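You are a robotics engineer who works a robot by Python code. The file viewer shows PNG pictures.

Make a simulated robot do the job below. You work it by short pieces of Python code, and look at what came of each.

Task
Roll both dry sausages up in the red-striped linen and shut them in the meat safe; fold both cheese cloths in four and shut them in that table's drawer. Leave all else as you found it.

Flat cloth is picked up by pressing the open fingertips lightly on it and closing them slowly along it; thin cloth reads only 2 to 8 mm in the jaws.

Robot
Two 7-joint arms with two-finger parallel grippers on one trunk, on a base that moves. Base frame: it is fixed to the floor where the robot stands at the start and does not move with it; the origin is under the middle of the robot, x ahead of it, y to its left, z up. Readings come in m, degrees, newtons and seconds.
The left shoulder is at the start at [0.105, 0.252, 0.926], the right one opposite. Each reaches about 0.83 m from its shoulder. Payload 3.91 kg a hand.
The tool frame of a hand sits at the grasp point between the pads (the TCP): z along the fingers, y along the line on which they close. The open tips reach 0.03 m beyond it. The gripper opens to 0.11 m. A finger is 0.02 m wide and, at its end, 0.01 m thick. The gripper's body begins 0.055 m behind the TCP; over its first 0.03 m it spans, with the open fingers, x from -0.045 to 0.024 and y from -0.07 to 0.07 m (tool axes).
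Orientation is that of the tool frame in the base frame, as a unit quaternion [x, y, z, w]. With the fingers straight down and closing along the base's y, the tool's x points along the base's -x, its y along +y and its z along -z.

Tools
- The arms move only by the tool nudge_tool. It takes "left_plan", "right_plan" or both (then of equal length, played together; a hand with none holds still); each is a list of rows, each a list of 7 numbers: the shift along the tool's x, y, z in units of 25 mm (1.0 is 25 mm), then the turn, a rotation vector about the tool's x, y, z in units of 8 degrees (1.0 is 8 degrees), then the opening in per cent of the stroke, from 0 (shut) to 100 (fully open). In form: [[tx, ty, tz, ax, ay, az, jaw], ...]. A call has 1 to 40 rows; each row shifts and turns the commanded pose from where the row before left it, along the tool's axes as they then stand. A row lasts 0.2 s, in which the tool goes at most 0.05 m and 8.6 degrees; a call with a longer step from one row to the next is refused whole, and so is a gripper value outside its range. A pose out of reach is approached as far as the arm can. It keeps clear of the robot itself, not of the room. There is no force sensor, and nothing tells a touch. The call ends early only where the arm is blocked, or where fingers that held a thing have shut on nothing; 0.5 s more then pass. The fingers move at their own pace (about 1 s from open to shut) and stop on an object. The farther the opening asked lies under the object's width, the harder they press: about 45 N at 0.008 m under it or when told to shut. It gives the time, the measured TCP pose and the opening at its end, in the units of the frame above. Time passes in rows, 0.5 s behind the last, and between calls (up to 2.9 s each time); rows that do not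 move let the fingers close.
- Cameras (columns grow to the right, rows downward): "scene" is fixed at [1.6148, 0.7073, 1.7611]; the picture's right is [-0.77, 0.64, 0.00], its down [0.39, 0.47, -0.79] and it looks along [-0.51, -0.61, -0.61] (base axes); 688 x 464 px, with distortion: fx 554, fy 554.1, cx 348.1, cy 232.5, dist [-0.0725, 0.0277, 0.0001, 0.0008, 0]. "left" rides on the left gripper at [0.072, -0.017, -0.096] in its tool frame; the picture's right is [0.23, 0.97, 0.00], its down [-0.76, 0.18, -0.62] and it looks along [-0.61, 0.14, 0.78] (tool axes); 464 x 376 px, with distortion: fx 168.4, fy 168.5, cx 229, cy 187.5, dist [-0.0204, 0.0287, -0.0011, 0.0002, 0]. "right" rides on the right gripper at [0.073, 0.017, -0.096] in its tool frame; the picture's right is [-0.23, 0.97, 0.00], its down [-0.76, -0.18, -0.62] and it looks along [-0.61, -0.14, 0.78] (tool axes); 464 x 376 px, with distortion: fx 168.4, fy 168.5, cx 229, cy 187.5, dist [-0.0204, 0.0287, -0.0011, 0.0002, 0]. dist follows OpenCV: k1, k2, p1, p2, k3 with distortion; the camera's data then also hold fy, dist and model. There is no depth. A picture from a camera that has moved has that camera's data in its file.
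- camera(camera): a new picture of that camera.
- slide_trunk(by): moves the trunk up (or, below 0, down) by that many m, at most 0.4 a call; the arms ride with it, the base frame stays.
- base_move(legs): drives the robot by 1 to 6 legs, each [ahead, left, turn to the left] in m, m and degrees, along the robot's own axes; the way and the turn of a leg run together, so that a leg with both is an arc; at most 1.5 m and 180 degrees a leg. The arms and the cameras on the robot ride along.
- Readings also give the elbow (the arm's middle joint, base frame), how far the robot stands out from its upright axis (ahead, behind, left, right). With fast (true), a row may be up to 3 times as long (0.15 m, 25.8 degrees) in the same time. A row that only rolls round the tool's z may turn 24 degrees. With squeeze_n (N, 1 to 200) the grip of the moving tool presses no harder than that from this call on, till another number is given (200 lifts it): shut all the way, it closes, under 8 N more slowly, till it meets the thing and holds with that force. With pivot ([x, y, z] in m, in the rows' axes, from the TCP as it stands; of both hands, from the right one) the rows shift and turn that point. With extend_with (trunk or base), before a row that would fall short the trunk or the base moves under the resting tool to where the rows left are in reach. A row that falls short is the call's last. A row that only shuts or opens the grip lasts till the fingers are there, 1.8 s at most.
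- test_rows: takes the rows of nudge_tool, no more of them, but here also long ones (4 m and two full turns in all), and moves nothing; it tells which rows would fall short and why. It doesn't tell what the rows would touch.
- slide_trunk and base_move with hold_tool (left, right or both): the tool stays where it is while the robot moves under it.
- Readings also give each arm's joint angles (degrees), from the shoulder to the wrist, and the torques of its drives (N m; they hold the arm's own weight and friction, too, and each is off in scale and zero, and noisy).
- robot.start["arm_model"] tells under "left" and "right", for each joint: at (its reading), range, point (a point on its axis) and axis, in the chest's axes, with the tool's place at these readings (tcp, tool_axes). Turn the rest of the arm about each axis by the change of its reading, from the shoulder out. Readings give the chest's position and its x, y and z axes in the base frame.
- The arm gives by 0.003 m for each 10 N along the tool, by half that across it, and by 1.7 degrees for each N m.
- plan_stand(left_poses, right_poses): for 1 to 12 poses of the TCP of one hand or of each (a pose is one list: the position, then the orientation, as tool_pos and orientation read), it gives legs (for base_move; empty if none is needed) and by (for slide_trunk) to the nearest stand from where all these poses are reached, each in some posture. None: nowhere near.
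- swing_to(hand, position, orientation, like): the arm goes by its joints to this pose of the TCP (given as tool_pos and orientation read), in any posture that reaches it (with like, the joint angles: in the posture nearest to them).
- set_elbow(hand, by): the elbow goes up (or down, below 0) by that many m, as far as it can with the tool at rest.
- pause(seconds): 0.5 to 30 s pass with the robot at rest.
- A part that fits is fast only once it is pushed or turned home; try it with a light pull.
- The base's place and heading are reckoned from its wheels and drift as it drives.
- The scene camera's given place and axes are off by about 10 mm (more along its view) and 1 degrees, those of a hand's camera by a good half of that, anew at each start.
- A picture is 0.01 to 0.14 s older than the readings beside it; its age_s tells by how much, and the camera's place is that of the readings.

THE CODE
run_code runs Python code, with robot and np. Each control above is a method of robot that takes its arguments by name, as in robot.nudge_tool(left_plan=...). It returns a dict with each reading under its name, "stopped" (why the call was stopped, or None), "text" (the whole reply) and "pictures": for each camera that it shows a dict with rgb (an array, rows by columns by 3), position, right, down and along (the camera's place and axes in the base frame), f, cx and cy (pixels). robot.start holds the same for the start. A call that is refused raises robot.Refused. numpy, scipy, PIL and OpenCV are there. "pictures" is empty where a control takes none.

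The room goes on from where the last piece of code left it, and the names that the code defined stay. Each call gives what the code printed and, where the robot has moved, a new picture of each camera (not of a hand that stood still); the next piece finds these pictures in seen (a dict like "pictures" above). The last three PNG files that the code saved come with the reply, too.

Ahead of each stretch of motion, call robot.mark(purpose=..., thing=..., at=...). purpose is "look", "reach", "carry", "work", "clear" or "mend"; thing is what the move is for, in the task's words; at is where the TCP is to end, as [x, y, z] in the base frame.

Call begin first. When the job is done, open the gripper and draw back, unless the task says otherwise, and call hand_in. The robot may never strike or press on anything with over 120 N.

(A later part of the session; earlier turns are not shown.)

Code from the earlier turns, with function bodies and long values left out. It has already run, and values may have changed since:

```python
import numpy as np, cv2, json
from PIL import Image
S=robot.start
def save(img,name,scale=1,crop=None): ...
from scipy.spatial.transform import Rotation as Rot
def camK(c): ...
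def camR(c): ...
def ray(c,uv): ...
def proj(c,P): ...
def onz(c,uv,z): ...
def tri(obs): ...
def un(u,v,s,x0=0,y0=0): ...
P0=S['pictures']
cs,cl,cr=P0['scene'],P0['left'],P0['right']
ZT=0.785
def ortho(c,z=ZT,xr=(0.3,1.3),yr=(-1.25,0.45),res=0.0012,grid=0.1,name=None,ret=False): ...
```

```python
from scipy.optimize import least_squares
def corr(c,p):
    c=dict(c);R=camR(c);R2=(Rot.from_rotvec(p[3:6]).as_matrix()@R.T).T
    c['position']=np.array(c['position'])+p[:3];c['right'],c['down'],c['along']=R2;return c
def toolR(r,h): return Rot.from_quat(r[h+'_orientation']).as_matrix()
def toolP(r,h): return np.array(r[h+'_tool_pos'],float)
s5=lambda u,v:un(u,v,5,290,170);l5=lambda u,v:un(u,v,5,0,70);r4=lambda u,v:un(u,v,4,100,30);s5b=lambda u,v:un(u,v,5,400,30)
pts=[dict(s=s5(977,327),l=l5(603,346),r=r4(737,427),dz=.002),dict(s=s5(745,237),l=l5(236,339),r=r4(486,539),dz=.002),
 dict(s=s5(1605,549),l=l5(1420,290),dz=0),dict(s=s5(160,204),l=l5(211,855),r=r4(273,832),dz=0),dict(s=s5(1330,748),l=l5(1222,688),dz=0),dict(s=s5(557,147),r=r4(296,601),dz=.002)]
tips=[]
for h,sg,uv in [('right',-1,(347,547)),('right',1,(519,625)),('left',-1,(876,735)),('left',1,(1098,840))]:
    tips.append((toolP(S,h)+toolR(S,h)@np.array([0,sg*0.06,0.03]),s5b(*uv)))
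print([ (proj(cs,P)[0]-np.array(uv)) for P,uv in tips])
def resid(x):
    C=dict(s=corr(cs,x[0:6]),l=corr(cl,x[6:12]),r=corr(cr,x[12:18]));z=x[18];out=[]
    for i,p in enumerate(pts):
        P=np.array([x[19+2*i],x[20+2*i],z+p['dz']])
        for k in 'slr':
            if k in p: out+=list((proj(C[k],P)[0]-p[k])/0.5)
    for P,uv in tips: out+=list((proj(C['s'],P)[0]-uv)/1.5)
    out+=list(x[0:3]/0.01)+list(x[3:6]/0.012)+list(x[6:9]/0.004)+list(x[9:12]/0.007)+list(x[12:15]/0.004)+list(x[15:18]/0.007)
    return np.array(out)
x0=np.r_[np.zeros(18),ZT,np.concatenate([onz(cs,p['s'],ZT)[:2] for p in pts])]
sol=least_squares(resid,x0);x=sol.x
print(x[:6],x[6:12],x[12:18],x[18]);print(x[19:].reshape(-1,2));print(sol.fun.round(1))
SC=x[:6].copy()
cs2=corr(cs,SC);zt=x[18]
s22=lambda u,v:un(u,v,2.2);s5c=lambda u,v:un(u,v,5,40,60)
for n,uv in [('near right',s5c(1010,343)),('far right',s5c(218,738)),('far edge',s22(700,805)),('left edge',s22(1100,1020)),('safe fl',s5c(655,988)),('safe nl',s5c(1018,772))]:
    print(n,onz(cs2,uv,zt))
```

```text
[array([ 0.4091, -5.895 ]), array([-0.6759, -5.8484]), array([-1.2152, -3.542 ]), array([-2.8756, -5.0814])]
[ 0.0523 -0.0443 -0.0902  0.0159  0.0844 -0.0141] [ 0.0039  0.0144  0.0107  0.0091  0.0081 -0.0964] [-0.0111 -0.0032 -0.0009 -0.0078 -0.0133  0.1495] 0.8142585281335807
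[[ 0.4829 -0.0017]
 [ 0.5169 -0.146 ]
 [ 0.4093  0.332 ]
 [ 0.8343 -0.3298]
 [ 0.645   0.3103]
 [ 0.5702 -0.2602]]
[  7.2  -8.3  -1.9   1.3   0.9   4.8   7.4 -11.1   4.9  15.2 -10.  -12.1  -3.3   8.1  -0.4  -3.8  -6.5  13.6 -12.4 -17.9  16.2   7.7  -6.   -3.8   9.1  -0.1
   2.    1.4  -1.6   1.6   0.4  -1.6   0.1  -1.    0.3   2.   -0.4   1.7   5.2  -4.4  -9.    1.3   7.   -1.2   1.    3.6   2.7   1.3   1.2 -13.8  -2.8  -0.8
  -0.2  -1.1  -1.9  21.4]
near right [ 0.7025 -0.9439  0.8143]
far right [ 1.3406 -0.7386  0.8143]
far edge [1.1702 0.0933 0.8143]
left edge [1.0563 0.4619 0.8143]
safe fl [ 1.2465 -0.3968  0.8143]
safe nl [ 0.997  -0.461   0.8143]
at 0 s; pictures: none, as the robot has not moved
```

```python
pts=[dict(s=s5(977,327),l=l5(603,346),r=r4(737,427),dz=.002),dict(s=s5(745,237),l=l5(236,339),r=r4(486,539),dz=.002),
 dict(s=s5(1605,549),l=l5(1420,290),dz=0),dict(s=s5(160,204),r=r4(273,832),dz=0),dict(s=s5c(1247,939),l=l5(211,855),dz=0),dict(s=s5(1330,748),l=l5(1222,688),dz=0),dict(s=s5(557,147),r=r4(296,601),dz=.002)]
x0=np.r_[np.zeros(18),ZT,np.concatenate([onz(cs,p['s'],ZT)[:2] for p in pts])]
sol=least_squares(resid,x0);x=sol.x
print(x[:6],x[6:12],x[12:18],x[18]);print(x[19:].reshape(-1,2));print(sol.fun.round(1))
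SC=x[:6].copy();XCAL=x.copy()
cs2=corr(cs,SC);zt=x[18]
for n,uv in [('near right',s5c(1010,343)),('far right',s5c(218,738)),('far edge',s22(700,805)),('left edge',s22(1100,1020)),('safe fl',s5c(655,988)),('safe nl',s5c(1018,772))]:
    print(n,onz(cs2,uv,zt))
```

```text
[ 0.0004 -0.0141 -0.0022 -0.0031  0.005  -0.0053] [-0.0024 -0.002   0.0037 -0.0088  0.0048  0.0013] [-0.0019  0.0015  0.005   0.0019  0.0056  0.0057] 0.7991664611231294
[[ 0.5022 -0.0118]
 [ 0.5379 -0.1593]
 [ 0.3967  0.3232]
 [ 0.7815 -0.4147]
 [ 0.9627 -0.3286]
 [ 0.636   0.3099]
 [ 0.5574 -0.2933]]
[-0.1  0.  -0.5  0.1  0.6 -0.1 -0.6 -0.4 -0.1  0.3  0.5 -0.7  0.  -0.7  0.2  0.4 -0.6 -0.8  0.8 -1.  -0.   0.2 -0.1 -0.2 -0.7  0.5  0.6 -0.9  2.   2.1 -1.7
  1.7  0.7 -1.2  0.2 -1.2  0.2  0.4 -0.6 -0.5  0.  -1.4 -0.2 -0.3  0.4 -0.4 -0.6 -0.5  0.9 -1.3  0.7  0.2 -0.5  0.4  1.2  0.3  0.8  0.8]
near right [ 0.6752 -1.0493  0.7992]
far right [ 1.3381 -0.9063  0.7992]
far edge [1.1553 0.0506 0.7992]
left edge [1.0391 0.4549 0.7992]
safe fl [ 1.2357 -0.5028  0.7992]
safe nl [ 0.9744 -0.5501  0.7992]
at 0 s; pictures: none, as the robot has not moved
```

```python
TA=np.radians(11.5);TO=np.array([0.399,0.326,0]);RT=Rot.from_euler('z',TA).as_matrix()
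def W(u,v,z): return TO+RT@np.array([u,v,z])
def Tb(P): return RT.T@(np.array(P,float)-TO)
top=[s5c(523,457),s5c(984,250),s5c(535,75),s5c(88,238)] # far-left, near-left, near-right, far-right
def f(p):
    u0,v0,yaw,D,Wd,H,oh,ohf=p;Rz=Rot.from_euler('z',yaw).as_matrix()
    def Q(a,b,z): q=np.array([u0,v0,0])+Rz@np.array([a,b,0]);return W(q[0],q[1],zt+z)
    P=[Q(D+oh,oh,H),Q(-ohf,oh,H),Q(-ohf,-Wd-oh,H),Q(D+oh,-Wd-oh,H),Q(D,0,0),Q(0,0,0),Q(D,-Wd,0.015)]
    uv=np.array(top+[s5c(655,988),s5c(1018,772),s5c(265,718)])
    return np.r_[(proj(cs2,P)-uv).ravel(),(oh-ohf)*100]
so=least_squares(f,[0.38,-1,0,.28,.36,.33,.008,.008]);print(so.x,so.fun.round(1))
# knob of the safe: along its ray
o,d=ray(cs2,s5c(1022,474))
for z in np.arange(0.90,1.02,0.02): print('knob',Tb(o+d*(z-o[2])/d[2]))
print('door lower left outer', Tb(onz(cs2,s5c(1035,738),zt+0.02)))
def ony(c,uv,y): o,d=ray(c,uv);return o+d*(y-o[1])/d[1]
print('chest top front centre',ony(cs2,s5b(780,680),0),'panel low',ony(cs2,s5b(870,930),0),'head',ony(cs2,s5b(790,420),0),'head top',ony(cs2,s5b(760,200),0))
print('knees',ony(cs2,s5b(630,1060),-0.1),ony(cs2,s5b(930,1180),0.1))
print('drawer knob',Tb(tri([(cl,l5(657,163)),(cr,r4(676,287))])[0]),Tb(tri([(cl,l5(675,218)),(cr,r4(686,328))])[0]))
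def onu(c,uv,u):
    o,d=ray(c,uv);o=Tb(o);d=RT.T@d;return o+d*(u-o[0])/d[0]
print('drawer box', onu(cr,r4(338,462),0.03),onu(cl,l5(185,160),0.03),onu(cl,l5(1200,213),0.03))
print('legs',Tb(onz(cl,l5(1183,76),0)),Tb(onz(cl,l5(1222,78),0)),Tb(onz(cr,r4(787,100),0)),Tb(onz(cr,r4(82,465),0)),Tb(onz(cr,r4(100,487),0)))
print('robot',Tb([0,0,0]))
```

```text
[ 0.3877 -0.9749 -0.0058  0.2671  0.3917  0.3352  0.0092  0.0162] [-0.5  0.2 -0.  -0.2 -0.2  0.4  0.  -0.2  0.5  0.4  0.  -0.4  0.2 -0.2 -0.7]
knob [ 0.2525 -1.0997  0.9   ]
knob [ 0.276  -1.0714  0.92  ]
knob [ 0.2996 -1.043   0.94  ]
knob [ 0.3232 -1.0147  0.96  ]
knob [ 0.3468 -0.9863  0.98  ]
knob [ 0.3704 -0.958   1.    ]
door lower left outer [ 0.3766 -0.9686  0.8192]
chest top front centre [0.2079 0.     0.9262] panel low [-0.0226  0.      0.6369] head [0.2723 0.     1.1146] head top [0.3566 0.     1.2595]
knees [ 0.0857 -0.1     0.5148] [-0.0144  0.1     0.4736]
drawer knob [-0.0119 -0.355   0.6905] [ 0.0144 -0.3557  0.688 ]
drawer box [ 0.03   -0.6594  0.5787] [ 0.03   -0.6891  0.5784] [ 0.03   -0.0773  0.5818]
legs [ 0.0278 -0.0681  0.    ] [ 0.0282 -0.0222  0.    ] [ 0.0254 -0.085   0.    ] [ 0.0119 -1.3501  0.    ] [ 0.0582 -1.3545  0.    ]
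robot [-0.456  -0.2399  0.    ]
at 0 s; pictures: none, as the robot has not moved
```

```python
def show(r):
    for k in ['stopped','clock','left_tool_pos','left_orientation','left_gripper_width','left_joint angles','left_joint torques','left_elbow','right_tool_pos','right_orientation','right_gripper_width','right_joint angles','right_joint torques','right_elbow','trunk travel left (down, up)','robot x, y, heading','stands out','chest position','chest axes']:
        if k in r: print(k,r[k])
robot.mark(purpose='reach',thing='dry sausage',at=[0.51,0.12,0.82])
r=robot.slide_trunk(by=0.14,hold_tool='both');show(r);print(r['text'][:300])
```

```text
stopped None
clock 2.6
left_tool_pos [0.3824, 0.2059, 1.0515]
left_orientation [-0.002, 1.0, 0.001, -0.001]
left_gripper_width 0.11
left_joint angles [150.1, 50.5, -86.7, 123.2, -61.2, 100.5, -103.9]
left_joint torques [16.16, -2.13, 8.53, -3.28, 0.02, 0.15, -0.09]
left_elbow [0.2838, 0.4901, 1.1722]
right_tool_pos [0.4166, -0.1147, 1.0491]
right_orientation [0.003, 1.0, -0.001, 0.003]
right_gripper_width 0.11
right_joint angles [148.0, 33.4, -87.5, 112.4, -64.0, 96.9, -98.7]
right_joint torques [19.6, -0.56, 11.09, -4.48, 0.16, 0.19, -0.02]
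right_elbow [0.3421, -0.41, 1.1891]
trunk travel left (down, up) [-0.327, 0.188]
robot x, y, heading [0.001, 0.0003, 0.2]
stands out [0.46, 0.31, 0.55, 0.47]
chest position [0.0603, -0.0002, 1.0716]
chest axes [[0.845, 0.0, -0.5348], [0.0, 1.0, 0.0], [0.5348, 0.0, 0.845]]
clock: 2.6
left_tool_pos: [0.3824, 0.2059, 1.0515]
left_orientation: [-0.002, 1.0, 0.001, -0.001]
left_gripper_width: 0.11
left_joint angles: [150.1, 50.5, -86.7, 123.2, -61.2, 100.5, -103.9]
left_joint torques: [16.16, -2.13, 8.53, -3.28, 0.02, 0.15, -0.09]
left_elbow: [0.2838, 0.4901, 1.1722]
righ
at 3 s; pictures: scene
```

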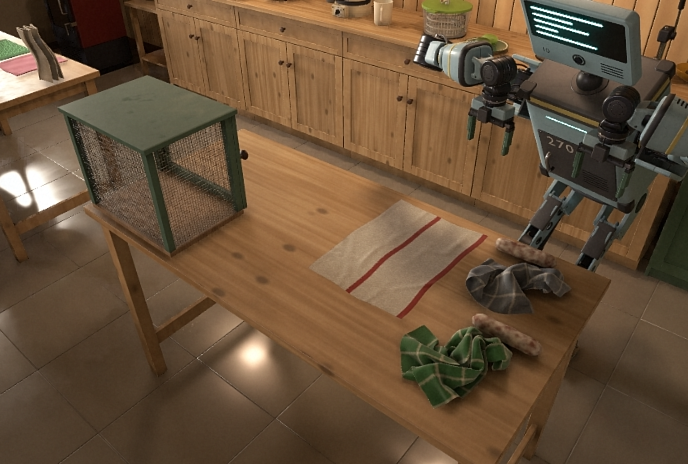

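```python
R=r
AM=S['arm_model']
def fk(h,q,full=False):
    m=AM[h];Rm=np.eye(3);t=np.zeros(3);pts=[]
    for i in range(7):
        a=np.array(m['axis'][i]);p=np.array(m['point'][i])
        pts.append(Rm@p+t)
        Ri=Rot.from_rotvec(a/np.linalg.norm(a)*np.radians(q[i]-m['at'][i])).as_matrix()
        t=Rm@(p-Ri@p)+t;Rm=Rm@Ri
    P=Rm@np.array(m['tcp'])+t;Q=Rm@np.array(m['tool_axes']).T
    return (P,Q,np.array(pts)) if full else (P,Q)
def chest(r): return np.array(r['chest position']),np.array(r['chest axes']).T
cp,cR=chest(R)
for h in ['left','right']:
    P,Q=fk(h,R[h+'_joint angles']);print(cp+cR@P,R[h+'_tool_pos'],(cR@Q).round(3).tolist())
def ik(h,P,Q,cp,cR,q0,wreg=0.0003):
    m=AM[h];lo,hi=np.array(m['range']).T;q0=np.clip(q0,lo+.5,hi-.5)
    Pc=cR.T@(np.array(P)-cp);Qc=cR.T@Q
    def f(q):
        p,o=fk(h,q);return np.r_[(p-Pc)*100,Rot.from_matrix(Qc.T@o).as_rotvec()*20,(q-q0)*wreg]
    s=least_squares(f,q0,bounds=(lo,hi),x_scale=30,max_nfev=60)
    return s.x,np.linalg.norm(s.fun[:3])/100,np.degrees(np.linalg.norm(s.fun[3:6])/20)
c1=seen['scene'];save(c1['rgb'],'a.png',4.5,(400,0,688,290))
```

```text
[0.3823 0.2057 1.0515] [0.3824, 0.2059, 1.0515] [[-1.0, -0.003, -0.002], [-0.003, 1.0, 0.001], [0.002, 0.001, -1.0]]
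[ 0.4166 -0.1153  1.0493] [0.4166, -0.1147, 1.0491] [[-1.0, 0.005, 0.005], [0.005, 1.0, -0.002], [-0.005, -0.002, -1.0]]
at 3 s; pictures: a.png
```

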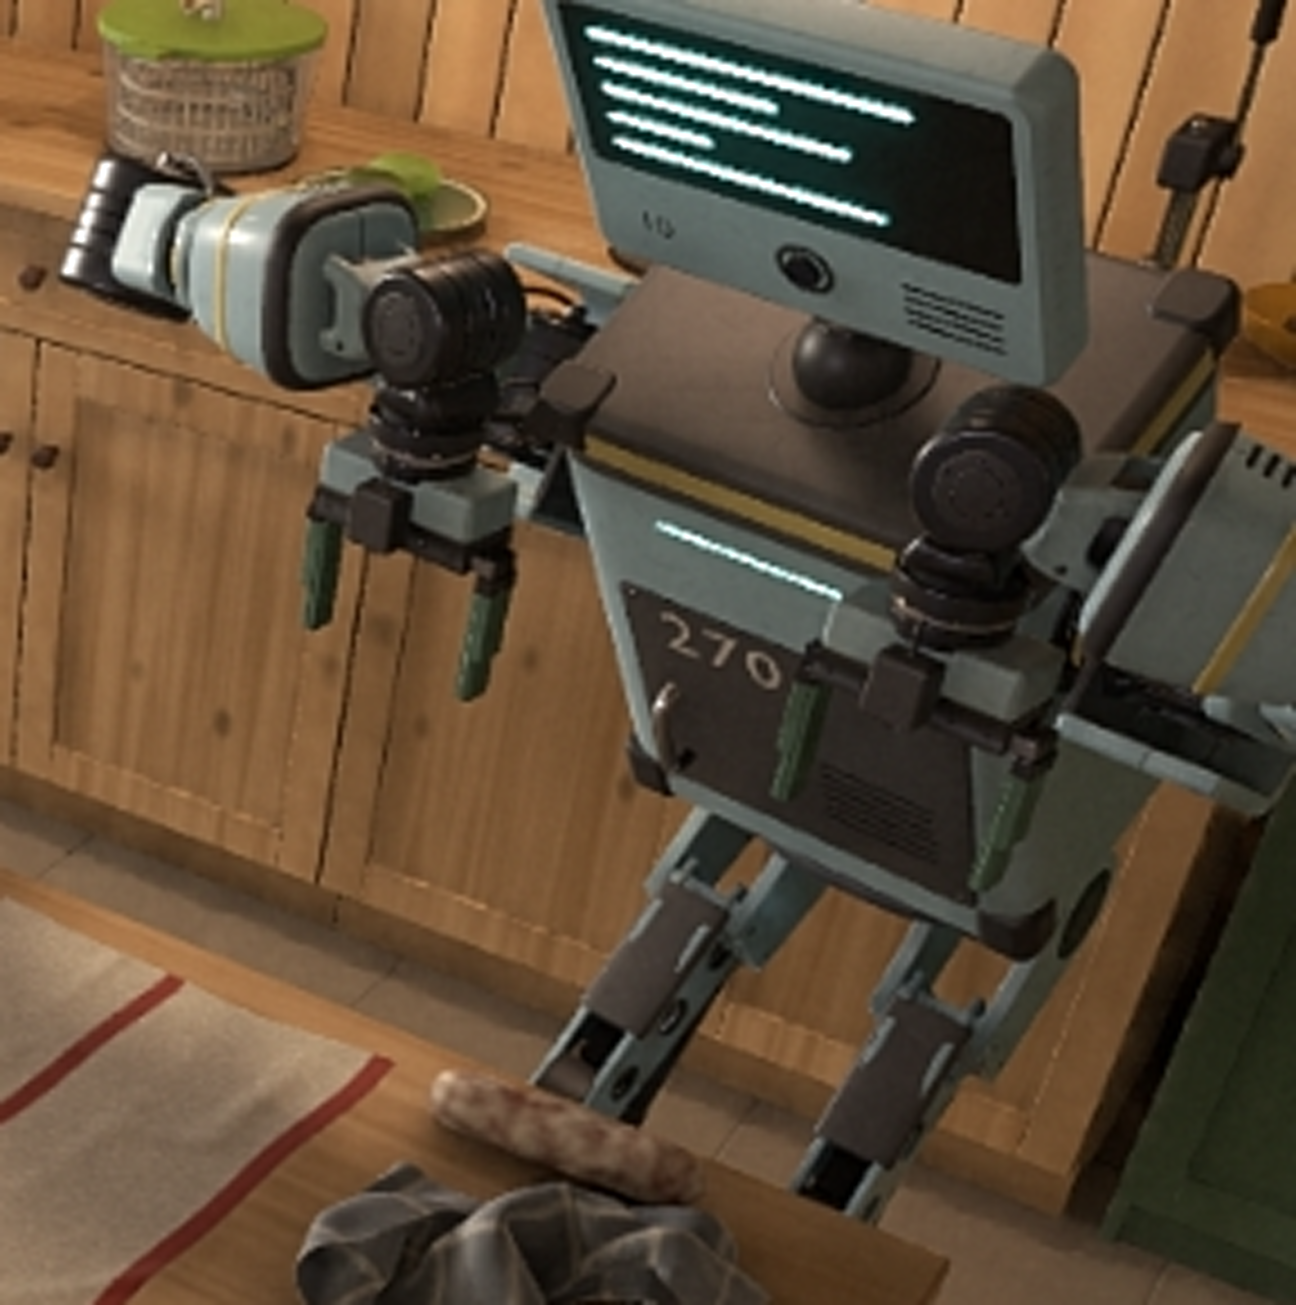

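```python
def scene_cam(c): return corr(c,SC)
c1=scene_cam(seen['scene']);q=lambda u,v:un(u,v,4.5,400,0)
print('belly',ony(c1,q(830,865),0),'top front',ony(c1,q(745,505),0),'thigh low',ony(c1,q(560,1085),-0.1),ony(c1,q(825,1195),0.1))
cl2=corr(cl,XCAL[6:12]);cr2=corr(cr,XCAL[12:18])
# sausages (end centres)
print('s1 right end',Tb(tri([(cs2,s5(1062,372)),(cr2,r4(880,450)),(cl2,l5(750,442))])[0]),'left end',Tb(tri([(cs2,s5(1300,455)),(cr2,r4(1240,290)),(cl2,l5(1063,430))])[0]))
print('s2 left end',Tb(tri([(cs2,s5(1222,890)),(cr2,r4(1305,698))])[0]))
for n,uv in [('s2 r',s5(950,757)),('s2 l',s5(1222,890)),('s1 r',s5(1062,372)),('s1 l',s5(1300,455))]: print(n,Tb(onz(cs2,uv,zt+0.018)))
for n,uv in [('NL',s5(988,331)),('NR',s5(557,147)),('FR',s5(96,490)),('FL',s5(555,744))]: print('linen',n,Tb(onz(cs2,uv,zt+0.002)))
print('dia',np.linalg.norm(onz(cl2,l5(950,390),zt+.018)-onz(cl2,l5(950,478),zt+.018)))
def chest_at(u,v,yaw=0,r=None):
    r=r or R
    cp,cR=chest(r);bx,by,bh=r['robot x, y, heading'];Rb=Rot.from_euler('z',bh,degrees=True).as_matrix()
    cpl=Rb.T@(cp-np.array([bx,by,0]));cRl=Rb.T@cR
    Rn=Rot.from_euler('z',yaw,degrees=True).as_matrix()
    return np.array([u,v,0])+Rn@cpl,Rn@cRl   # in table axes
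D0=np.array([[-1,0,0],[0,1,0],[0,0,-1.]])
def Qd(yaw=0,pitch=0,roll=0):
    # fingers down, closing along v; yaw about vertical; then pitch: fingers swing forward (+u); roll: fingers swing to the left (+v)
    return Rot.from_euler('x',roll,degrees=True).as_matrix()@Rot.from_euler('y',-pitch,degrees=True).as_matrix()@Rot.from_euler('z',yaw,degrees=True).as_matrix()@D0
def ikT(h,P,Q,u,v,yaw=0,q0=None):
    cp,cR=chest_at(u,v,yaw);qq,e,ea=ik(h,P,Q,cp,cR,np.array(R[h+'_joint angles']) if q0 is None else q0)
    el=cp+cR@fk(h,qq,True)[2][3]
    return qq.round(0),round(e,4),round(ea,1),el.round(2)
for bu in [-0.22]:
  for h,P in [('left',(0.39,-0.13,0.83)),('left',(0.08,-0.21,0.83)),('left',(0.445,-0.39,0.83)),('right',(0.445,-0.61,0.83)),('left',(0.055,-0.39,0.83)),('right',(0.055,-0.61,0.83))]:
    for yaw in (90,-90):
        print(bu,h,P,yaw,ikT(h,P,Qd(yaw),bu,-0.48))
```

```text
belly [-0.0503  0.      0.7256] top front [0.2314 0.     1.1081] thigh low [ 0.0988 -0.1     0.5255] [0.0116 0.1    0.49  ]
s1 right end [ 0.0667 -0.2885  0.8203] left end [ 0.0542 -0.1504  0.824 ]
s2 left end [ 0.3645 -0.0622  0.8212]
s2 r [ 0.3632 -0.1993  0.8172]
s2 l [ 0.3616 -0.0642  0.8172]
s1 r [ 0.0619 -0.2875  0.8172]
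s1 l [ 0.0483 -0.1548  0.8172]
linen NL [ 0.033  -0.3448  0.8012]
linen NR [ 0.0288 -0.6442  0.8012]
linen FR [ 0.4534 -0.6524  0.8012]
linen FL [ 0.4569 -0.3577  0.8012]
dia 0.04368503930953906
-0.22 left (0.39, -0.13, 0.83) 90 (array([ 126.,   46., -104.,   75.,  -84.,   80.,  -61.]), np.float64(0.0), np.float64(0.0), array([ 0.11, -0.01,  1.07]))
-0.22 left (0.39, -0.13, 0.83) -90 (array([ 151.,   40., -147.,  108., -118.,   46., -172.]), np.float64(0.0532), np.float64(34.7), array([ 0.1 , -0.03,  1.16]))
-0.22 left (0.08, -0.21, 0.83) 90 (array([ 163.,   59., -147.,  144.,  -90.,   63.,  -16.]), np.float64(0.0152), np.float64(4.1), array([0.01, 0.05, 1.16]))
-0.22 left (0.08, -0.21, 0.83) -90 (array([ 159.,   42., -147.,  144.,  -97.,   58., -172.]), np.float64(0.0373), np.float64(10.0), array([ 0.08, -0.02,  1.19]))
-0.22 left (0.445, -0.39, 0.83) 90 (array([ 124.,    7., -103.,   47.,  -80.,   81.,  -51.]), np.float64(0.0), np.float64(0.0), array([ 0.19, -0.22,  1.06]))
-0.22 left (0.445, -0.39, 0.83) -90 (array([ 150.,    4., -147.,   91.,  -92.,   32., -172.]), np.float64(0.0433), np.float64(29.5), array([ 0.16, -0.22,  1.19]))
-0.22 right (0.445, -0.61, 0.83) 90 (array([ 150.,    9., -147.,   93.,  -96.,   33., -172.]), np.float64(0.0437), np.float64(30.0), array([ 0.16, -0.77,  1.19]))
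-0.22 right (0.445, -0.61, 0.83) -90 (array([ 122.,   12., -100.,   51.,  -84.,   83.,  -52.]), np.float64(0.0), np.float64(0.0), array([ 0.19, -0.78,  1.06]))
-0.22 left (0.055, -0.39, 0.83) 90 (array([118.,  28., -96., 144., -99.,  89.,  26.]), np.float64(0.0), np.float64(0.0), array([ 0.16, -0.1 ,  1.03]))
-0.22 left (0.055, -0.39, 0.83) -90 (array([ 123.,   27., -100.,  144.,  -98.,   84., -153.]), np.float64(0.0), np.float64(0.0), array([ 0.17, -0.11,  1.06]))
-0.22 right (0.055, -0.61, 0.83) 90 (array([ 133.,   32., -110.,  144.,  -94.,   75., -160.]), np.float64(0.0096), np.float64(2.6), array([ 0.15, -0.89,  1.11]))
-0.22 right (0.055, -0.61, 0.83) -90 (array([ 142.,   28., -119.,  144.,  -92.,   65.,   21.]), np.float64(0.0095), np.float64(2.6), array([ 0.15, -0.87,  1.15]))
at 3 s; pictures: none, as the robot has not moved
```

```python
from scipy.interpolate import CubicHermiteSpline, PchipInterpolator
CMD={};JAW={'left':100,'right':100}
def sync(r,hs=('left','right')):
    for h in hs: CMD[h]=(toolP(r,h),toolR(r,h))
sync(R)
def herm(ts,Y):
    Y=np.array(Y,float);ts=np.array(ts,float)
    d=PchipInterpolator(ts,Y,axis=0).derivative()(ts) if len(ts)>2 else np.zeros_like(Y)
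    d[0]=0.35*(Y[1]-Y[0])/(ts[1]-ts[0]);d[-1]=0.2*(Y[-1]-Y[-2])/(ts[-1]-ts[-2])
    return CubicHermiteSpline(ts,Y,d,axis=0)
def cur(h):
    P,Q=CMD[h];return Tb(P),RT.T@Q
def build(h,keys,n):
    # keys: (row, P(table), Q(table) or None, jaw in m or None)
    P,Q=cur(h);ts=[0];Ps=[P];Qs=[Q];Js=[JAW[h]]
    for k in keys:
        ts.append(k[0]);Ps.append(np.array(k[1],float) if k[1] is not None else Ps[-1]);Qs.append(k[2] if len(k)>2 and k[2] is not None else Qs[-1])
        Js.append(k[3]/0.11*100 if len(k)>3 and k[3] is not None else Js[-1])
    if ts[-1]<n: ts.append(n);Ps.append(Ps[-1]);Qs.append(Qs[-1]);Js.append(Js[-1])
    fp=herm(ts,Ps)
    ang=np.r_[0,np.cumsum([Rot.from_matrix(Qs[i].T@Qs[i+1]).magnitude()+1e-7 for i in range(len(Qs)-1)])]
    fa=herm(ts,ang[:,None])
    from scipy.spatial.transform import Slerp
    sl=Slerp(ang,Rot.from_matrix(np.array(Qs)))
    rows=[];poses=[];Pp,Qp=P,Q
    for i in range(1,n+1):
        Pn=fp(i);Qn=sl(np.clip(fa(i)[0],ang[0],ang[-1])).as_matrix();j=float(np.clip(np.interp(i,ts,Js),0,100))
        rows.append([float(a) for a in np.r_[Qp.T@(Pn-Pp)/0.025,np.degrees(Rot.from_matrix(Qp.T@Qn).as_rotvec())/8,j]])
        poses.append((Pn,Qn,j));Pp,Qp=Pn,Qn
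    return rows,poses
def prep(left=None,right=None):
    n=max(k[-1][0] for k in (left,right) if k);kw={};ps={}
    for h,k in (('left',left),('right',right)):
        if k:
            rows,poses=build(h,k,n);kw[h+'_plan']=rows;ps[h]=poses;a=np.array(rows)
            ms=np.linalg.norm(a[:,:3],axis=1).max()*.025;ma=np.linalg.norm(a[:,3:6],axis=1).max()*8
            if ms>0.05 or ma>8.6: print('!! step',h,round(ms,3),round(ma,1))
    return kw,ps
def test(left=None,right=None):
    kw,ps=prep(left,right);t=robot.test_rows(**kw);print(t['text'][:700]);return t
def brief(r):
    print('stopped:',r['stopped'],'t',r['clock'])
    for h in ('left','right'):
        e=Tb(toolP(r,h))-cur(h)[0];ea=np.degrees(Rot.from_matrix(CMD[h][1].T@toolR(r,h)).magnitude())
        print(h,Tb(toolP(r,h)),'err',e.round(4),round(ea,1),'jaw',r[h+'_gripper_width'],'q',r[h+'_joint angles'],'tq',r[h+'_joint torques'],'elbow',Tb(r[h+'_elbow']).round(2))
    print('base',Tb([*r['robot x, y, heading'][:2],0])[:2],round(r['robot x, y, heading'][2]-np.degrees(TA),1),'trunk',r['trunk travel left (down, up)'])
PICS=[]
def go(left=None,right=None,purpose=None,thing=None,quiet=False,**extra):
    global R
    kw,ps=prep(left,right)
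    if purpose:
        h='left' if left else 'right';robot.mark(purpose=purpose,thing=thing,at=[float(a) for a in W(*ps[h][-1][0])])
    r=robot.nudge_tool(**kw,**extra);R=r
    for h in ps:
        Pn,Qn,j=ps[h][-1];CMD[h]=(W(*Pn),RT@Qn);JAW[h]=j
    if not quiet or r['stopped']: brief(r)
    if r['stopped']: print(r['text'][:600]);sync(r,list(ps))
    PICS.append(r['pictures'])
    return r
s1c=np.array([0.060,-0.220]);s1yaw=np.degrees(np.arctan2(0.0130,0.136))
L=[(9,(0.04,-0.215,0.975),Qd(55),None),(16,(s1c[0],s1c[1],0.90),Qd(90+s1yaw),0.075)]
t=test(left=L);print(t.keys())
```

```text
!! step left 0.021 9.0
every row is in reach
dict_keys(['stopped', 'text', 'every row is in reach', 'pictures'])
at 3 s; pictures: scene
```

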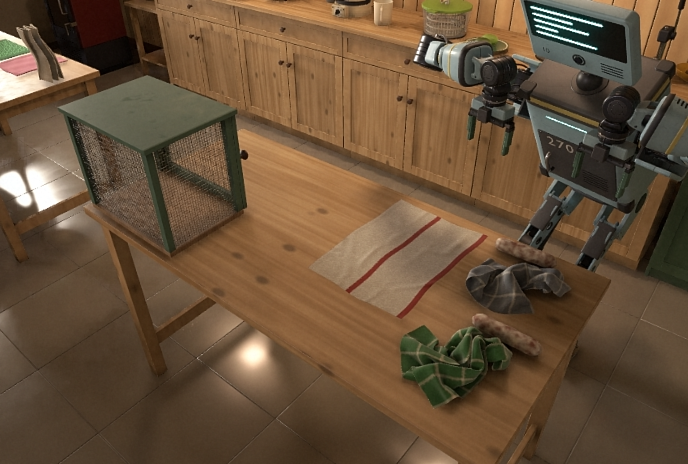

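```python
L=[(10,(0.04,-0.215,0.975),Qd(50),None),(18,(s1c[0],s1c[1],0.90),Qd(90+s1yaw),0.075)]
r=go(left=L,purpose='reach',thing='dry sausage')
save(r['pictures']['left']['rgb'],'a.png',3);print(r['pictures'].keys())
```

```text
stopped: None t 6.5
left [ 0.0603 -0.2195  0.9006] err [0.0003 0.0005 0.0006] 0.1 jaw 0.075 q [140.1, 30.1, -108.3, 103.2, -76.7, 78.1, -4.0] tq [22.13, -0.11, 9.95, -1.51, -0.2, -0.06, -0.1] elbow [-0.02  0.07  1.15]
right [-0.0705 -0.4354  1.0492] err [ 0.0001 -0.      0.0001] 0.1 jaw 0.11 q [147.6, 33.4, -87.7, 112.6, -64.4, 96.6, -98.7] tq [19.02, -0.31, 10.79, -4.28, 0.06, 0.06, -0.01] elbow [-0.2  -0.71  1.19]
base [-0.455  -0.2398] -11.3 trunk [-0.327, 0.188]
Traceback (most recent call last):
  File "code12", line 4, in <module>
    save(r['pictures']['left']['rgb'],'a.png',3);print(r['pictures'].keys())
         ~~~~~~~~~~~~~^^^^^^^^
KeyError: 'left'
at 7 s; pictures: scene, left
```

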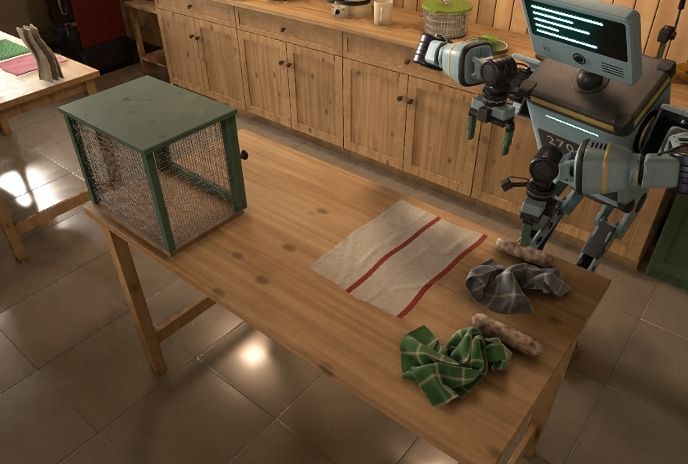

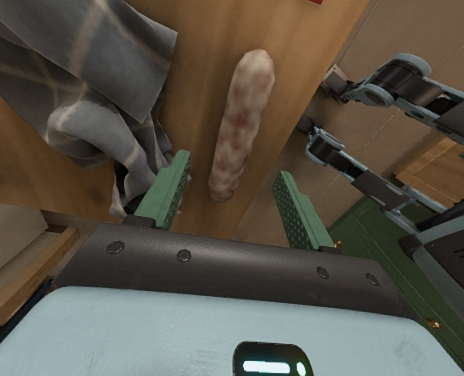

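```python
def snap(*names):
    out=[robot.camera(camera=n)['pictures'][n] for n in names]
    return out if len(out)>1 else out[0]
c=seen['left'];LA=c
save(c['rgb'],'a.png',3.5)
def overlay(c,Ps,scale=3,name='a.png',crop=None,col=(0,255,255)):
    x0,y0=(crop[0],crop[1]) if crop else (0,0)
    a=c['rgb'] if not crop else c['rgb'][crop[1]:crop[3],crop[0]:crop[2]]
    a=cv2.resize(a,None,fx=scale,fy=scale,interpolation=cv2.INTER_CUBIC)
    for u,v in proj(c,Ps):
        if abs(u)<3000 and abs(v)<3000: cv2.circle(a,(int(round((u-x0+.5)*scale-.5)),int(round((v-y0+.5)*scale-.5))),3,col,-1)
    Image.fromarray(a).save(name)
def tipsW(r,h):
    w=r[h+'_gripper_width']/2
    return [toolP(r,h)+toolR(r,h)@np.array([a,s*(w+b),0.03]) for s in(-1,1) for a in(-.01,.01) for b in (0,.01)]
overlay(c,tipsW(R,'left'),6,'b.png',(120,120,350,260))
overlay(scene_cam(seen['scene']),tipsW(R,'left')+tipsW(R,'right'),6,'c.png',(440,80,640,290))
```

```text
at 7 s; pictures: a.png, b.png, c.png
```

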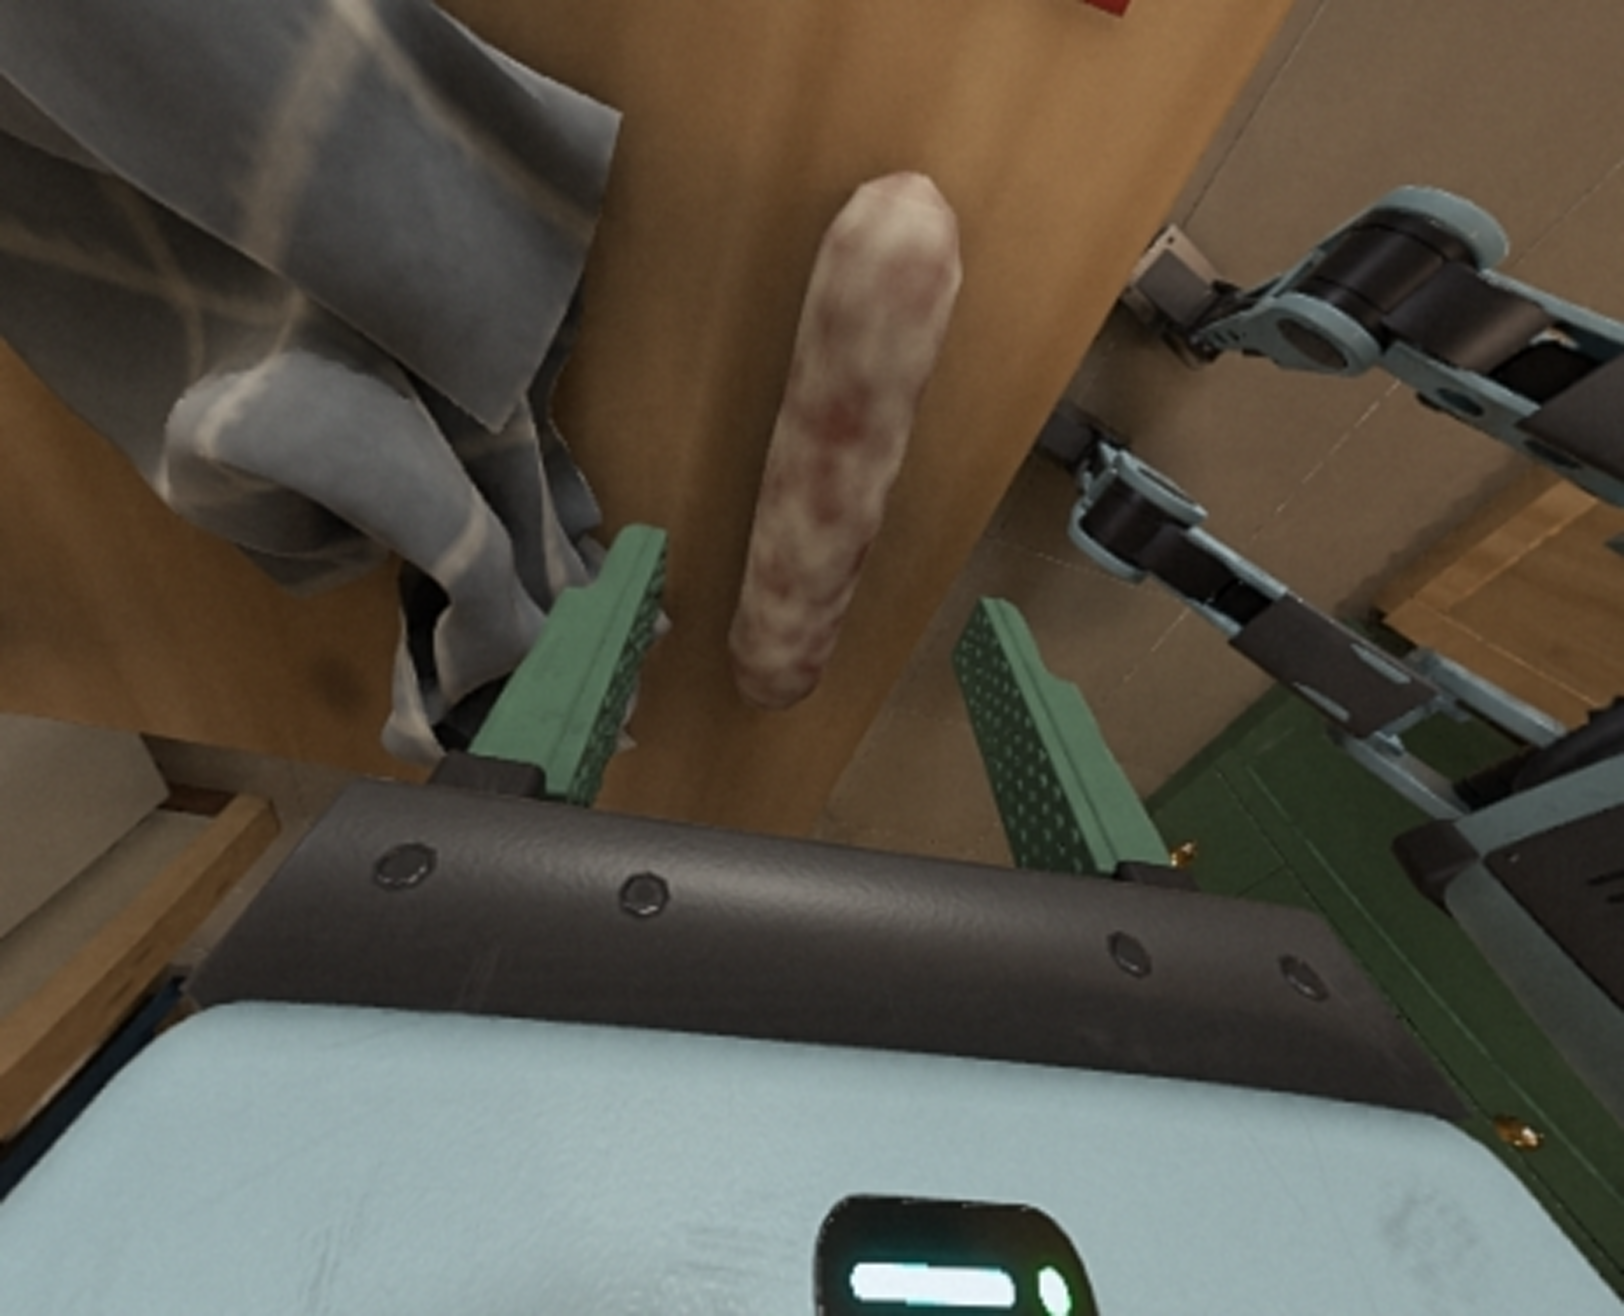

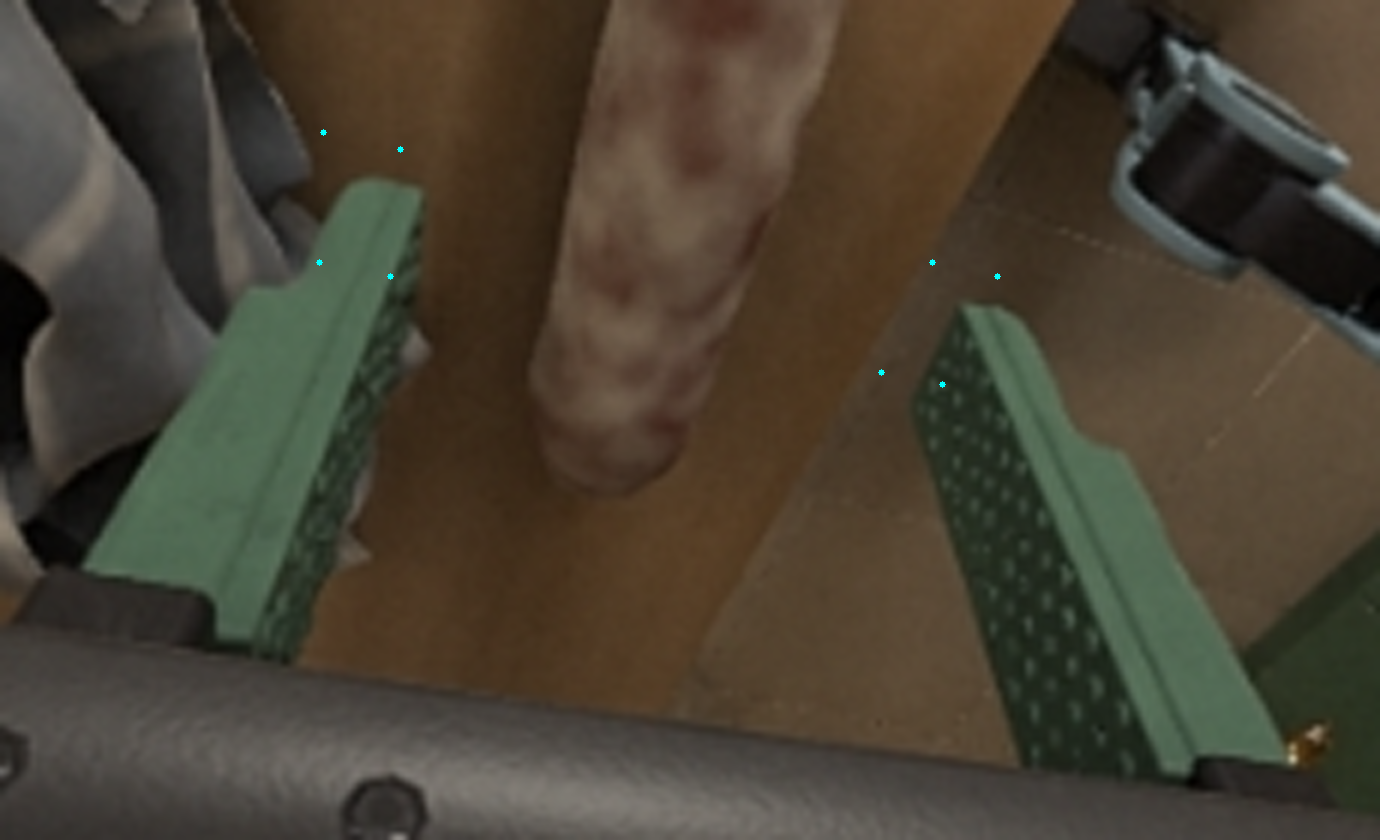

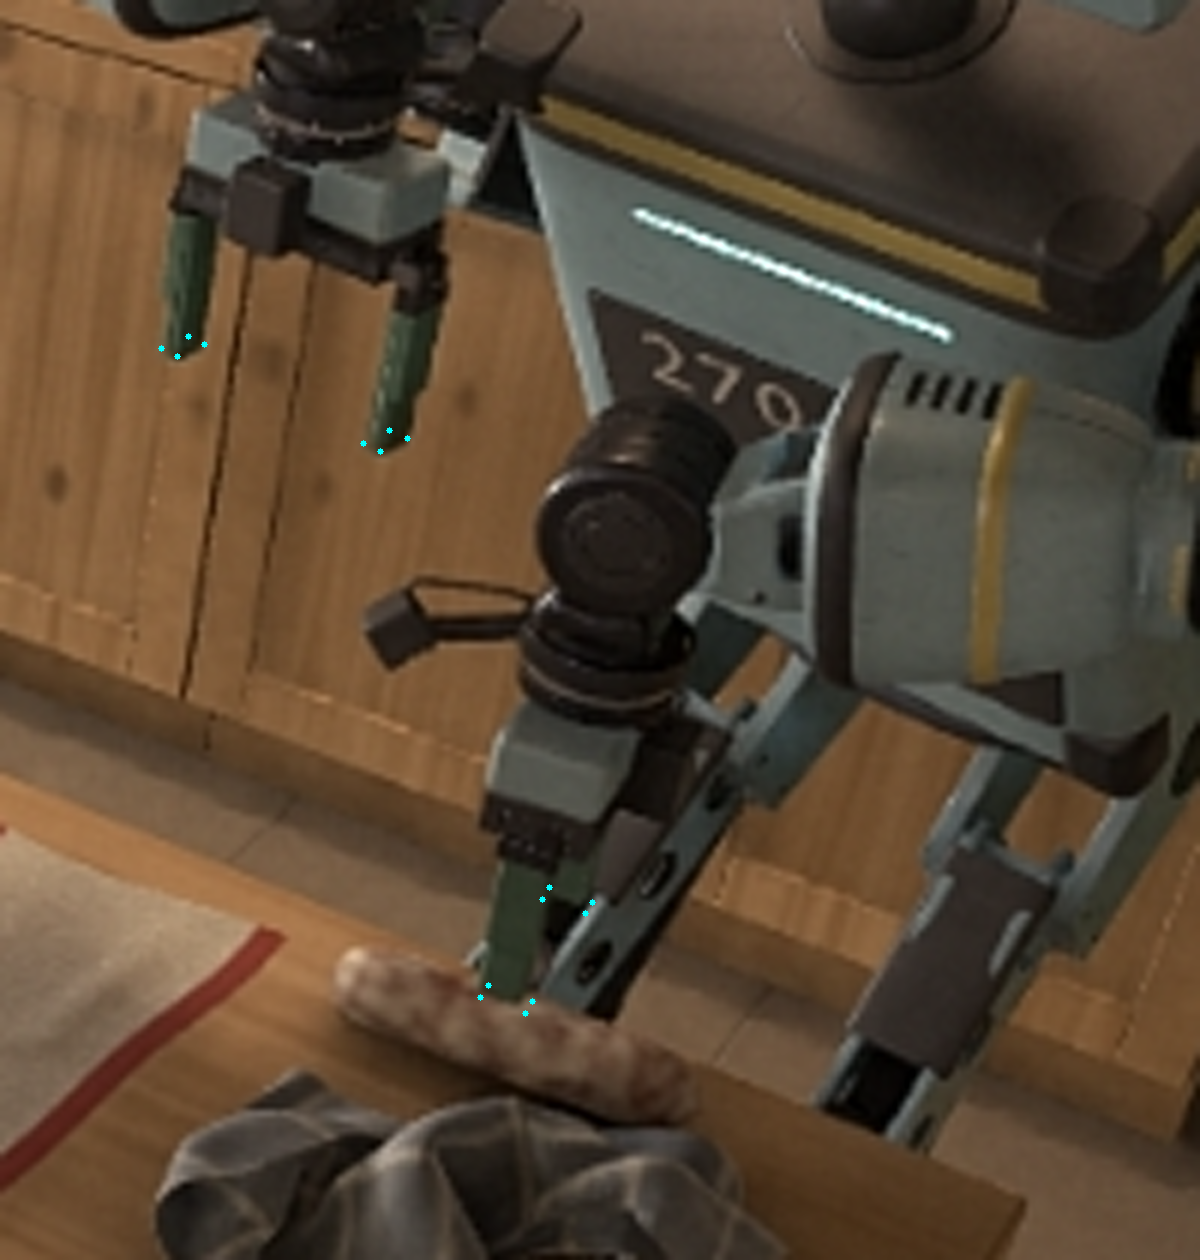

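```python
def corrT(c,r,h,p):
    # mount correction p (tool axes)
    Q=toolR(r,h);return corr(c,np.r_[Q@p[:3],Q@p[3:6]])
RA=R
l35=lambda u,v:un(u,v,3.5);l6=lambda u,v:un(u,v,6,120,120);l3=lambda u,v:un(u,v,3)
VIEWS={'s':(cs,None,'scene'),'l':(cl,S,'left'),'r':(cr,S,'right'),'la':(LA,RA,'left')}
PTS=[dict(s=s5(977,327),l=l5(603,346),r=r4(737,427),dz=.002),dict(s=s5(745,237),l=l5(236,339),r=r4(486,539),dz=.002),
 dict(s=s5(988,331),l=l5(620,346),r=r4(750,423),la=l35(1123,17),dz=.002),
 dict(s=s5(1605,549),l=l5(1420,290),dz=0),dict(s=s5(160,204),r=r4(273,832),dz=0),dict(s=s5c(1247,939),l=l5(211,855),dz=0),dict(s=s5(1330,748),l=l5(1222,688),la=l35(335,690),dz=0),dict(s=s5(557,147),r=r4(296,601),dz=.002)]
FING=[('la',[.01,-.0375,.03],l6(423,188)),('la',[.01,.0375,.03],l6(962,305)),('la',[-.01,.0375,.03],l6(912,402)),
 ('l',[.01,-.055,.03],l3(505,443)),('l',[.01,.055,.03],l3(897,525)),('l',[-.01,.055,.03],l3(868,572)),
 ('r',[.01,-.055,.03],r4(278,580)),('r',[-.01,-.055,.03],r4(311,640)),('r',[.01,.055,.03],r4(788,474)),('r',[-.01,.055,.03],r4(783,550))]
LINES=[('la',[.01,-.0375],l6(255,645)),('la',[.01,.0375],l6(1162,770)),('la',[-.01,.0375],l6(1020,760)),('r',[.01,.055],r4(982,760)),('r',[-.01,.055],r4(912,775))]
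s6=lambda u,v:un(u,v,6,440,80)
STIP=[(toolP(RA,'right')+toolR(RA,'right')@np.array([0,-.059,.03]),s6(183,347)),(toolP(RA,'right')+toolR(RA,'right')@np.array([0,.059,.03]),s6(390,443)),(toolP(RA,'left')+toolR(RA,'left')@np.array([0,-.042,.03]),s6(503,994))]
EDGE=[('la',l35(1295,5)),('la',l35(1040,432)),('la',l35(830,795)),('l',l5(1400,290)),('l',l5(700,268)),('l',l5(20,220)),('r',r4(1440,30)),('r',r4(620,410)),('r',r4(300,543)),('s',s5(1570,533)),('s',s5(380,38)),('s',s5c(1040,348))]
def cams(x):
    C={}
    for k,(c,r,h) in VIEWS.items():
        C[k]=corr(c,x[0:6]) if h=='scene' else corrT(c,r,h,x[6:12] if h=='left' else x[12:18])
    return C
def resid(x):
    C=cams(x);z=x[18];out=[]
    for i,p in enumerate(PTS):
        P=np.array([x[21+2*i],x[22+2*i],z+p['dz']])
        for k in p:
            if k!='dz': out+=list((proj(C[k],P)[0]-p[k])/(0.6 if k=='s' else 1.2))
    for k,pt,uv in FING:
        c,r,h=VIEWS[k];out+=list((proj(C[k],toolP(r,h)+toolR(r,h)@np.array(pt))[0]-uv)/0.7)
    for k,pt,uv in LINES:
        c,r,h=VIEWS[k];o,d=ray(C[k],uv);n=np.cross(d,toolR(r,h)[:,2]);n/=np.linalg.norm(n);out.append(n@(toolP(r,h)+toolR(r,h)@np.array([*pt,0])-o)/0.0008)
    for P,uv in STIP: out+=list((proj(C['s'],P)[0]-uv)/1.5)
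    for k,uv in EDGE:
        P=onz(C[k],uv,z);out.append((np.array([np.cos(x[19]),np.sin(x[19]),0])@(P-TO)-x[20])/0.003)
    out+=list(x[0:3]/0.01)+list(x[3:6]/0.012)+list(x[6:9]/0.004)+list(x[9:12]/0.008)+list(x[12:15]/0.004)+list(x[15:18]/0.008)
    return np.array(out)
x0=np.r_[np.zeros(18),ZT,TA,0,np.concatenate([onz(cs,p['s'],ZT)[:2] for p in PTS])]
sol=least_squares(resid,x0);x=sol.x;cov=np.linalg.inv(sol.jac.T@sol.jac)
print(x[:6],x[6:12],x[12:18]);print('z',x[18],np.sqrt(cov[18,18]),np.degrees(x[19]),x[20]);print([Tb([*p,0])[:2].round(3).tolist() for p in x[21:].reshape(-1,2)]);print(sol.fun.round(1))
SC=x[:6].copy();MC={'left':x[6:12].copy(),'right':x[12:18].copy()};zt=x[18]
C=cams(x)
print(Tb(tri([(C['s'],s5(1062,372)),(C['r'],r4(880,450)),(C['l'],l5(750,442)),(C['la'],l35(892,250))])[0]),Tb(tri([(C['s'],s5(1300,455)),(C['r'],r4(1240,290)),(C['l'],l5(1063,430)),(C['la'],l35(780,660))])[0]))
for uv in [(795,350),(935,370),(765,490),(890,510),(742,610),(842,625),(905,172),(772,710)]: print(Tb(onz(C['la'],l35(*uv),zt+.019)))
```

```text
[ 0.0016 -0.0087 -0.0043 -0.0045  0.004  -0.0043] [ 0.0031 -0.0046  0.0039  0.0028  0.0025  0.0017] [ 0.0065 -0.0031 -0.0003 -0.0096  0.0003 -0.0058]
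z 0.7940172680235152 0.0016313015977328347 11.051375908913867 -0.0019775187181180092
[[0.032, -0.351], [0.038, -0.502], [0.031, -0.342], [-0.002, -0.001], [0.227, -0.803], [0.422, -0.755], [0.231, -0.061], [0.03, -0.642]]
[-0.1 -0.4 -0.5  0.2  0.8  0.   0.1 -0.4 -0.8  0.7  1.1 -0.3  1.5 -0.   0.2 -0.1  1.6 -1.1 -0.2 -1.  -0.5 -0.5  1.1  0.5 -0.1 -0.6  0.9 -0.2  0.2  0.  -0.3
  1.  -0.9  1.3  1.3  0.3  1.4 -0.6  0.7  0.7 -1.2  1.2  1.8  1.3  0.1 -0.3 -0.7  2.2 -0.1 -1.5 -0.5 -1.8 -1.2  0.7 -0.5 -1.5  0.7  1.2 -1.4 -0.6 -0.3  1.8
 -0.1  0.1 -0.5  1.4  0.2  0.1 -0.9 -0.9 -1.3  0.3 -0.6 -0.1  0.  -0.2 -0.3  0.7  0.6 -0.6  0.8  0.2 -0.2 -0.7 -0.2  0.2 -0.9 -0.4 -0.4  0.3 -0.4  0.8 -1.1
  1.   0.4  0.3  0.2  1.6 -0.8 -0.1 -1.2  0.  -0.7]
[ 0.0651 -0.2885  0.8143] [ 0.053  -0.1511  0.8169]
[ 0.0809 -0.2594  0.813 ]
[ 0.0422 -0.267   0.813 ]
[ 0.0775 -0.2183  0.813 ]
[ 0.0373 -0.2247  0.813 ]
[ 0.0727 -0.1718  0.813 ]
[ 0.0358 -0.1772  0.813 ]
[ 0.068 -0.303  0.813]
[ 0.0481 -0.1273  0.813 ]
at 7 s; pictures: none, as the robot has not moved
```

```python
ZT=0.794
def fix(c,name,r=None):
    return corr(c,SC) if name=='scene' else corrT(c,r or R,name,MC[name])
def look(*names):
    out=[fix(robot.camera(camera=n)['pictures'][n],n) for n in names]
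    return out if len(out)>1 else out[0]
r=go(left=[(5,(0.058,-0.217,ZT+0.038),Qd(95),0.064)],purpose='reach',thing='dry sausage')
r=go(left=[(1,None,None,0.0)],squeeze_n=25)
```

```text
stopped: None t 8.0
left [ 0.0584 -0.2165  0.8323] err [0.0004 0.0005 0.0003] 0.5 jaw 0.064 q [134.7, 29.4, -113.1, 103.6, -82.9, 71.5, -2.3] tq [22.01, 0.31, 9.71, -0.71, -0.22, -0.1, -0.11] elbow [-0.01  0.07  1.12]
right [-0.0706 -0.4354  1.0492] err [0.     0.     0.0001] 0.1 jaw 0.11 q [147.6, 33.4, -87.7, 112.6, -64.3, 96.6, -98.7] tq [18.9, -0.23, 10.74, -4.15, 0.04, 0.04, 0.01] elbow [-0.2  -0.71  1.19]
base [-0.455  -0.2398] -11.3 trunk [-0.327, 0.188]
stopped: None t 9.4
left [ 0.058  -0.2162  0.833 ] err [-0.      0.0008  0.001 ] 0.3 jaw 0.0416 q [134.7, 29.7, -113.0, 104.0, -83.3, 71.2, -2.5] tq [21.84, 0.04, 9.79, -1.13, -0.09, 0.03, -0.11] elbow [-0.01  0.07  1.12]
right [-0.0706 -0.4354  1.0492] err [0.     0.     0.0001] 0.1 jaw 0.11 q [147.6, 33.4, -87.7, 112.6, -64.3, 96.6, -98.7] tq [19.06, -0.14, 10.64, -4.23, 0.06, 0.05, -0.01] elbow [-0.2  -0.71  1.19]
base [-0.455  -0.2398] -11.3 trunk [-0.327, 0.188]
at 9 s; pictures: scene, left
```

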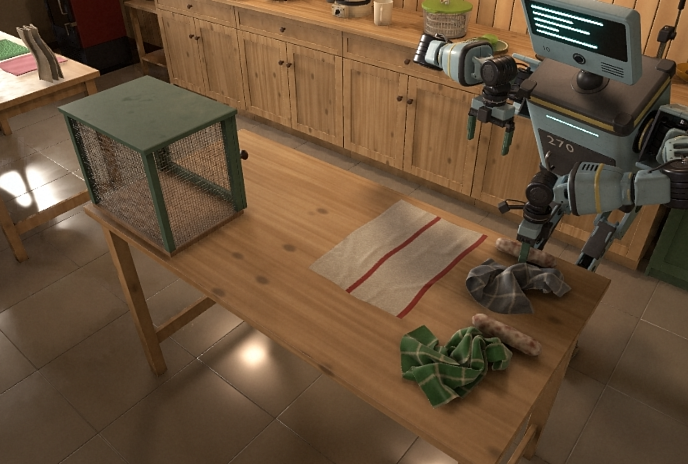

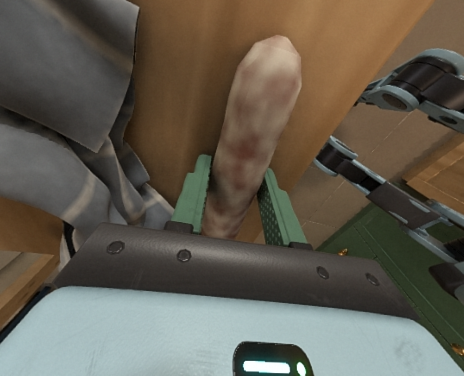

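```python
r=go(left=[(6,(0.058,-0.235,0.93),Qd(101),None)],purpose='carry',thing='dry sausage',quiet=True)
def drive(u,v,yaw=0,**kw):
    global R
    bx,by,bh=R['robot x, y, heading'];T=W(u,v,0);dth=np.radians(yaw)+TA-np.radians(bh)
    d=Rot.from_euler('z',-(np.radians(bh)+dth/2)).apply(T-np.array([bx,by,0]))/np.sinc(dth/2/np.pi)
    r=robot.base_move(legs=[[float(d[0]),float(d[1]),float(np.degrees(dth))]],**kw);R=r;sync(r);brief(r)
    if r['stopped']: print(r['text'][:500])
    return r
robot.mark(purpose='carry',thing='dry sausage',at=[float(a) for a in W(0.31,-0.5,0.84)])
r=drive(-0.235,-0.49,-0.2)
```

```text
stopped: None t 13.7
left [ 0.2719 -0.3905  0.931 ] err [0. 0. 0.] 0.0 jaw 0.0414 q [143.2, 27.7, -107.2, 101.2, -73.0, 79.9, 1.5] tq [23.49, 0.2, 10.84, -1.86, -0.22, -0.16, -0.09] elbow [ 0.14 -0.12  1.17]
right [ 0.1841 -0.6127  1.0496] err [0. 0. 0.] 0.0 jaw 0.11 q [147.6, 33.4, -87.7, 112.6, -64.4, 96.6, -98.7] tq [19.35, -0.49, 10.42, -3.9, -0.08, 0.06, 0.02] elbow [ 0.11 -0.91  1.19]
base [-0.2309 -0.496 ] -0.3 trunk [-0.327, 0.187]
at 14 s; pictures: scene, right, left
```

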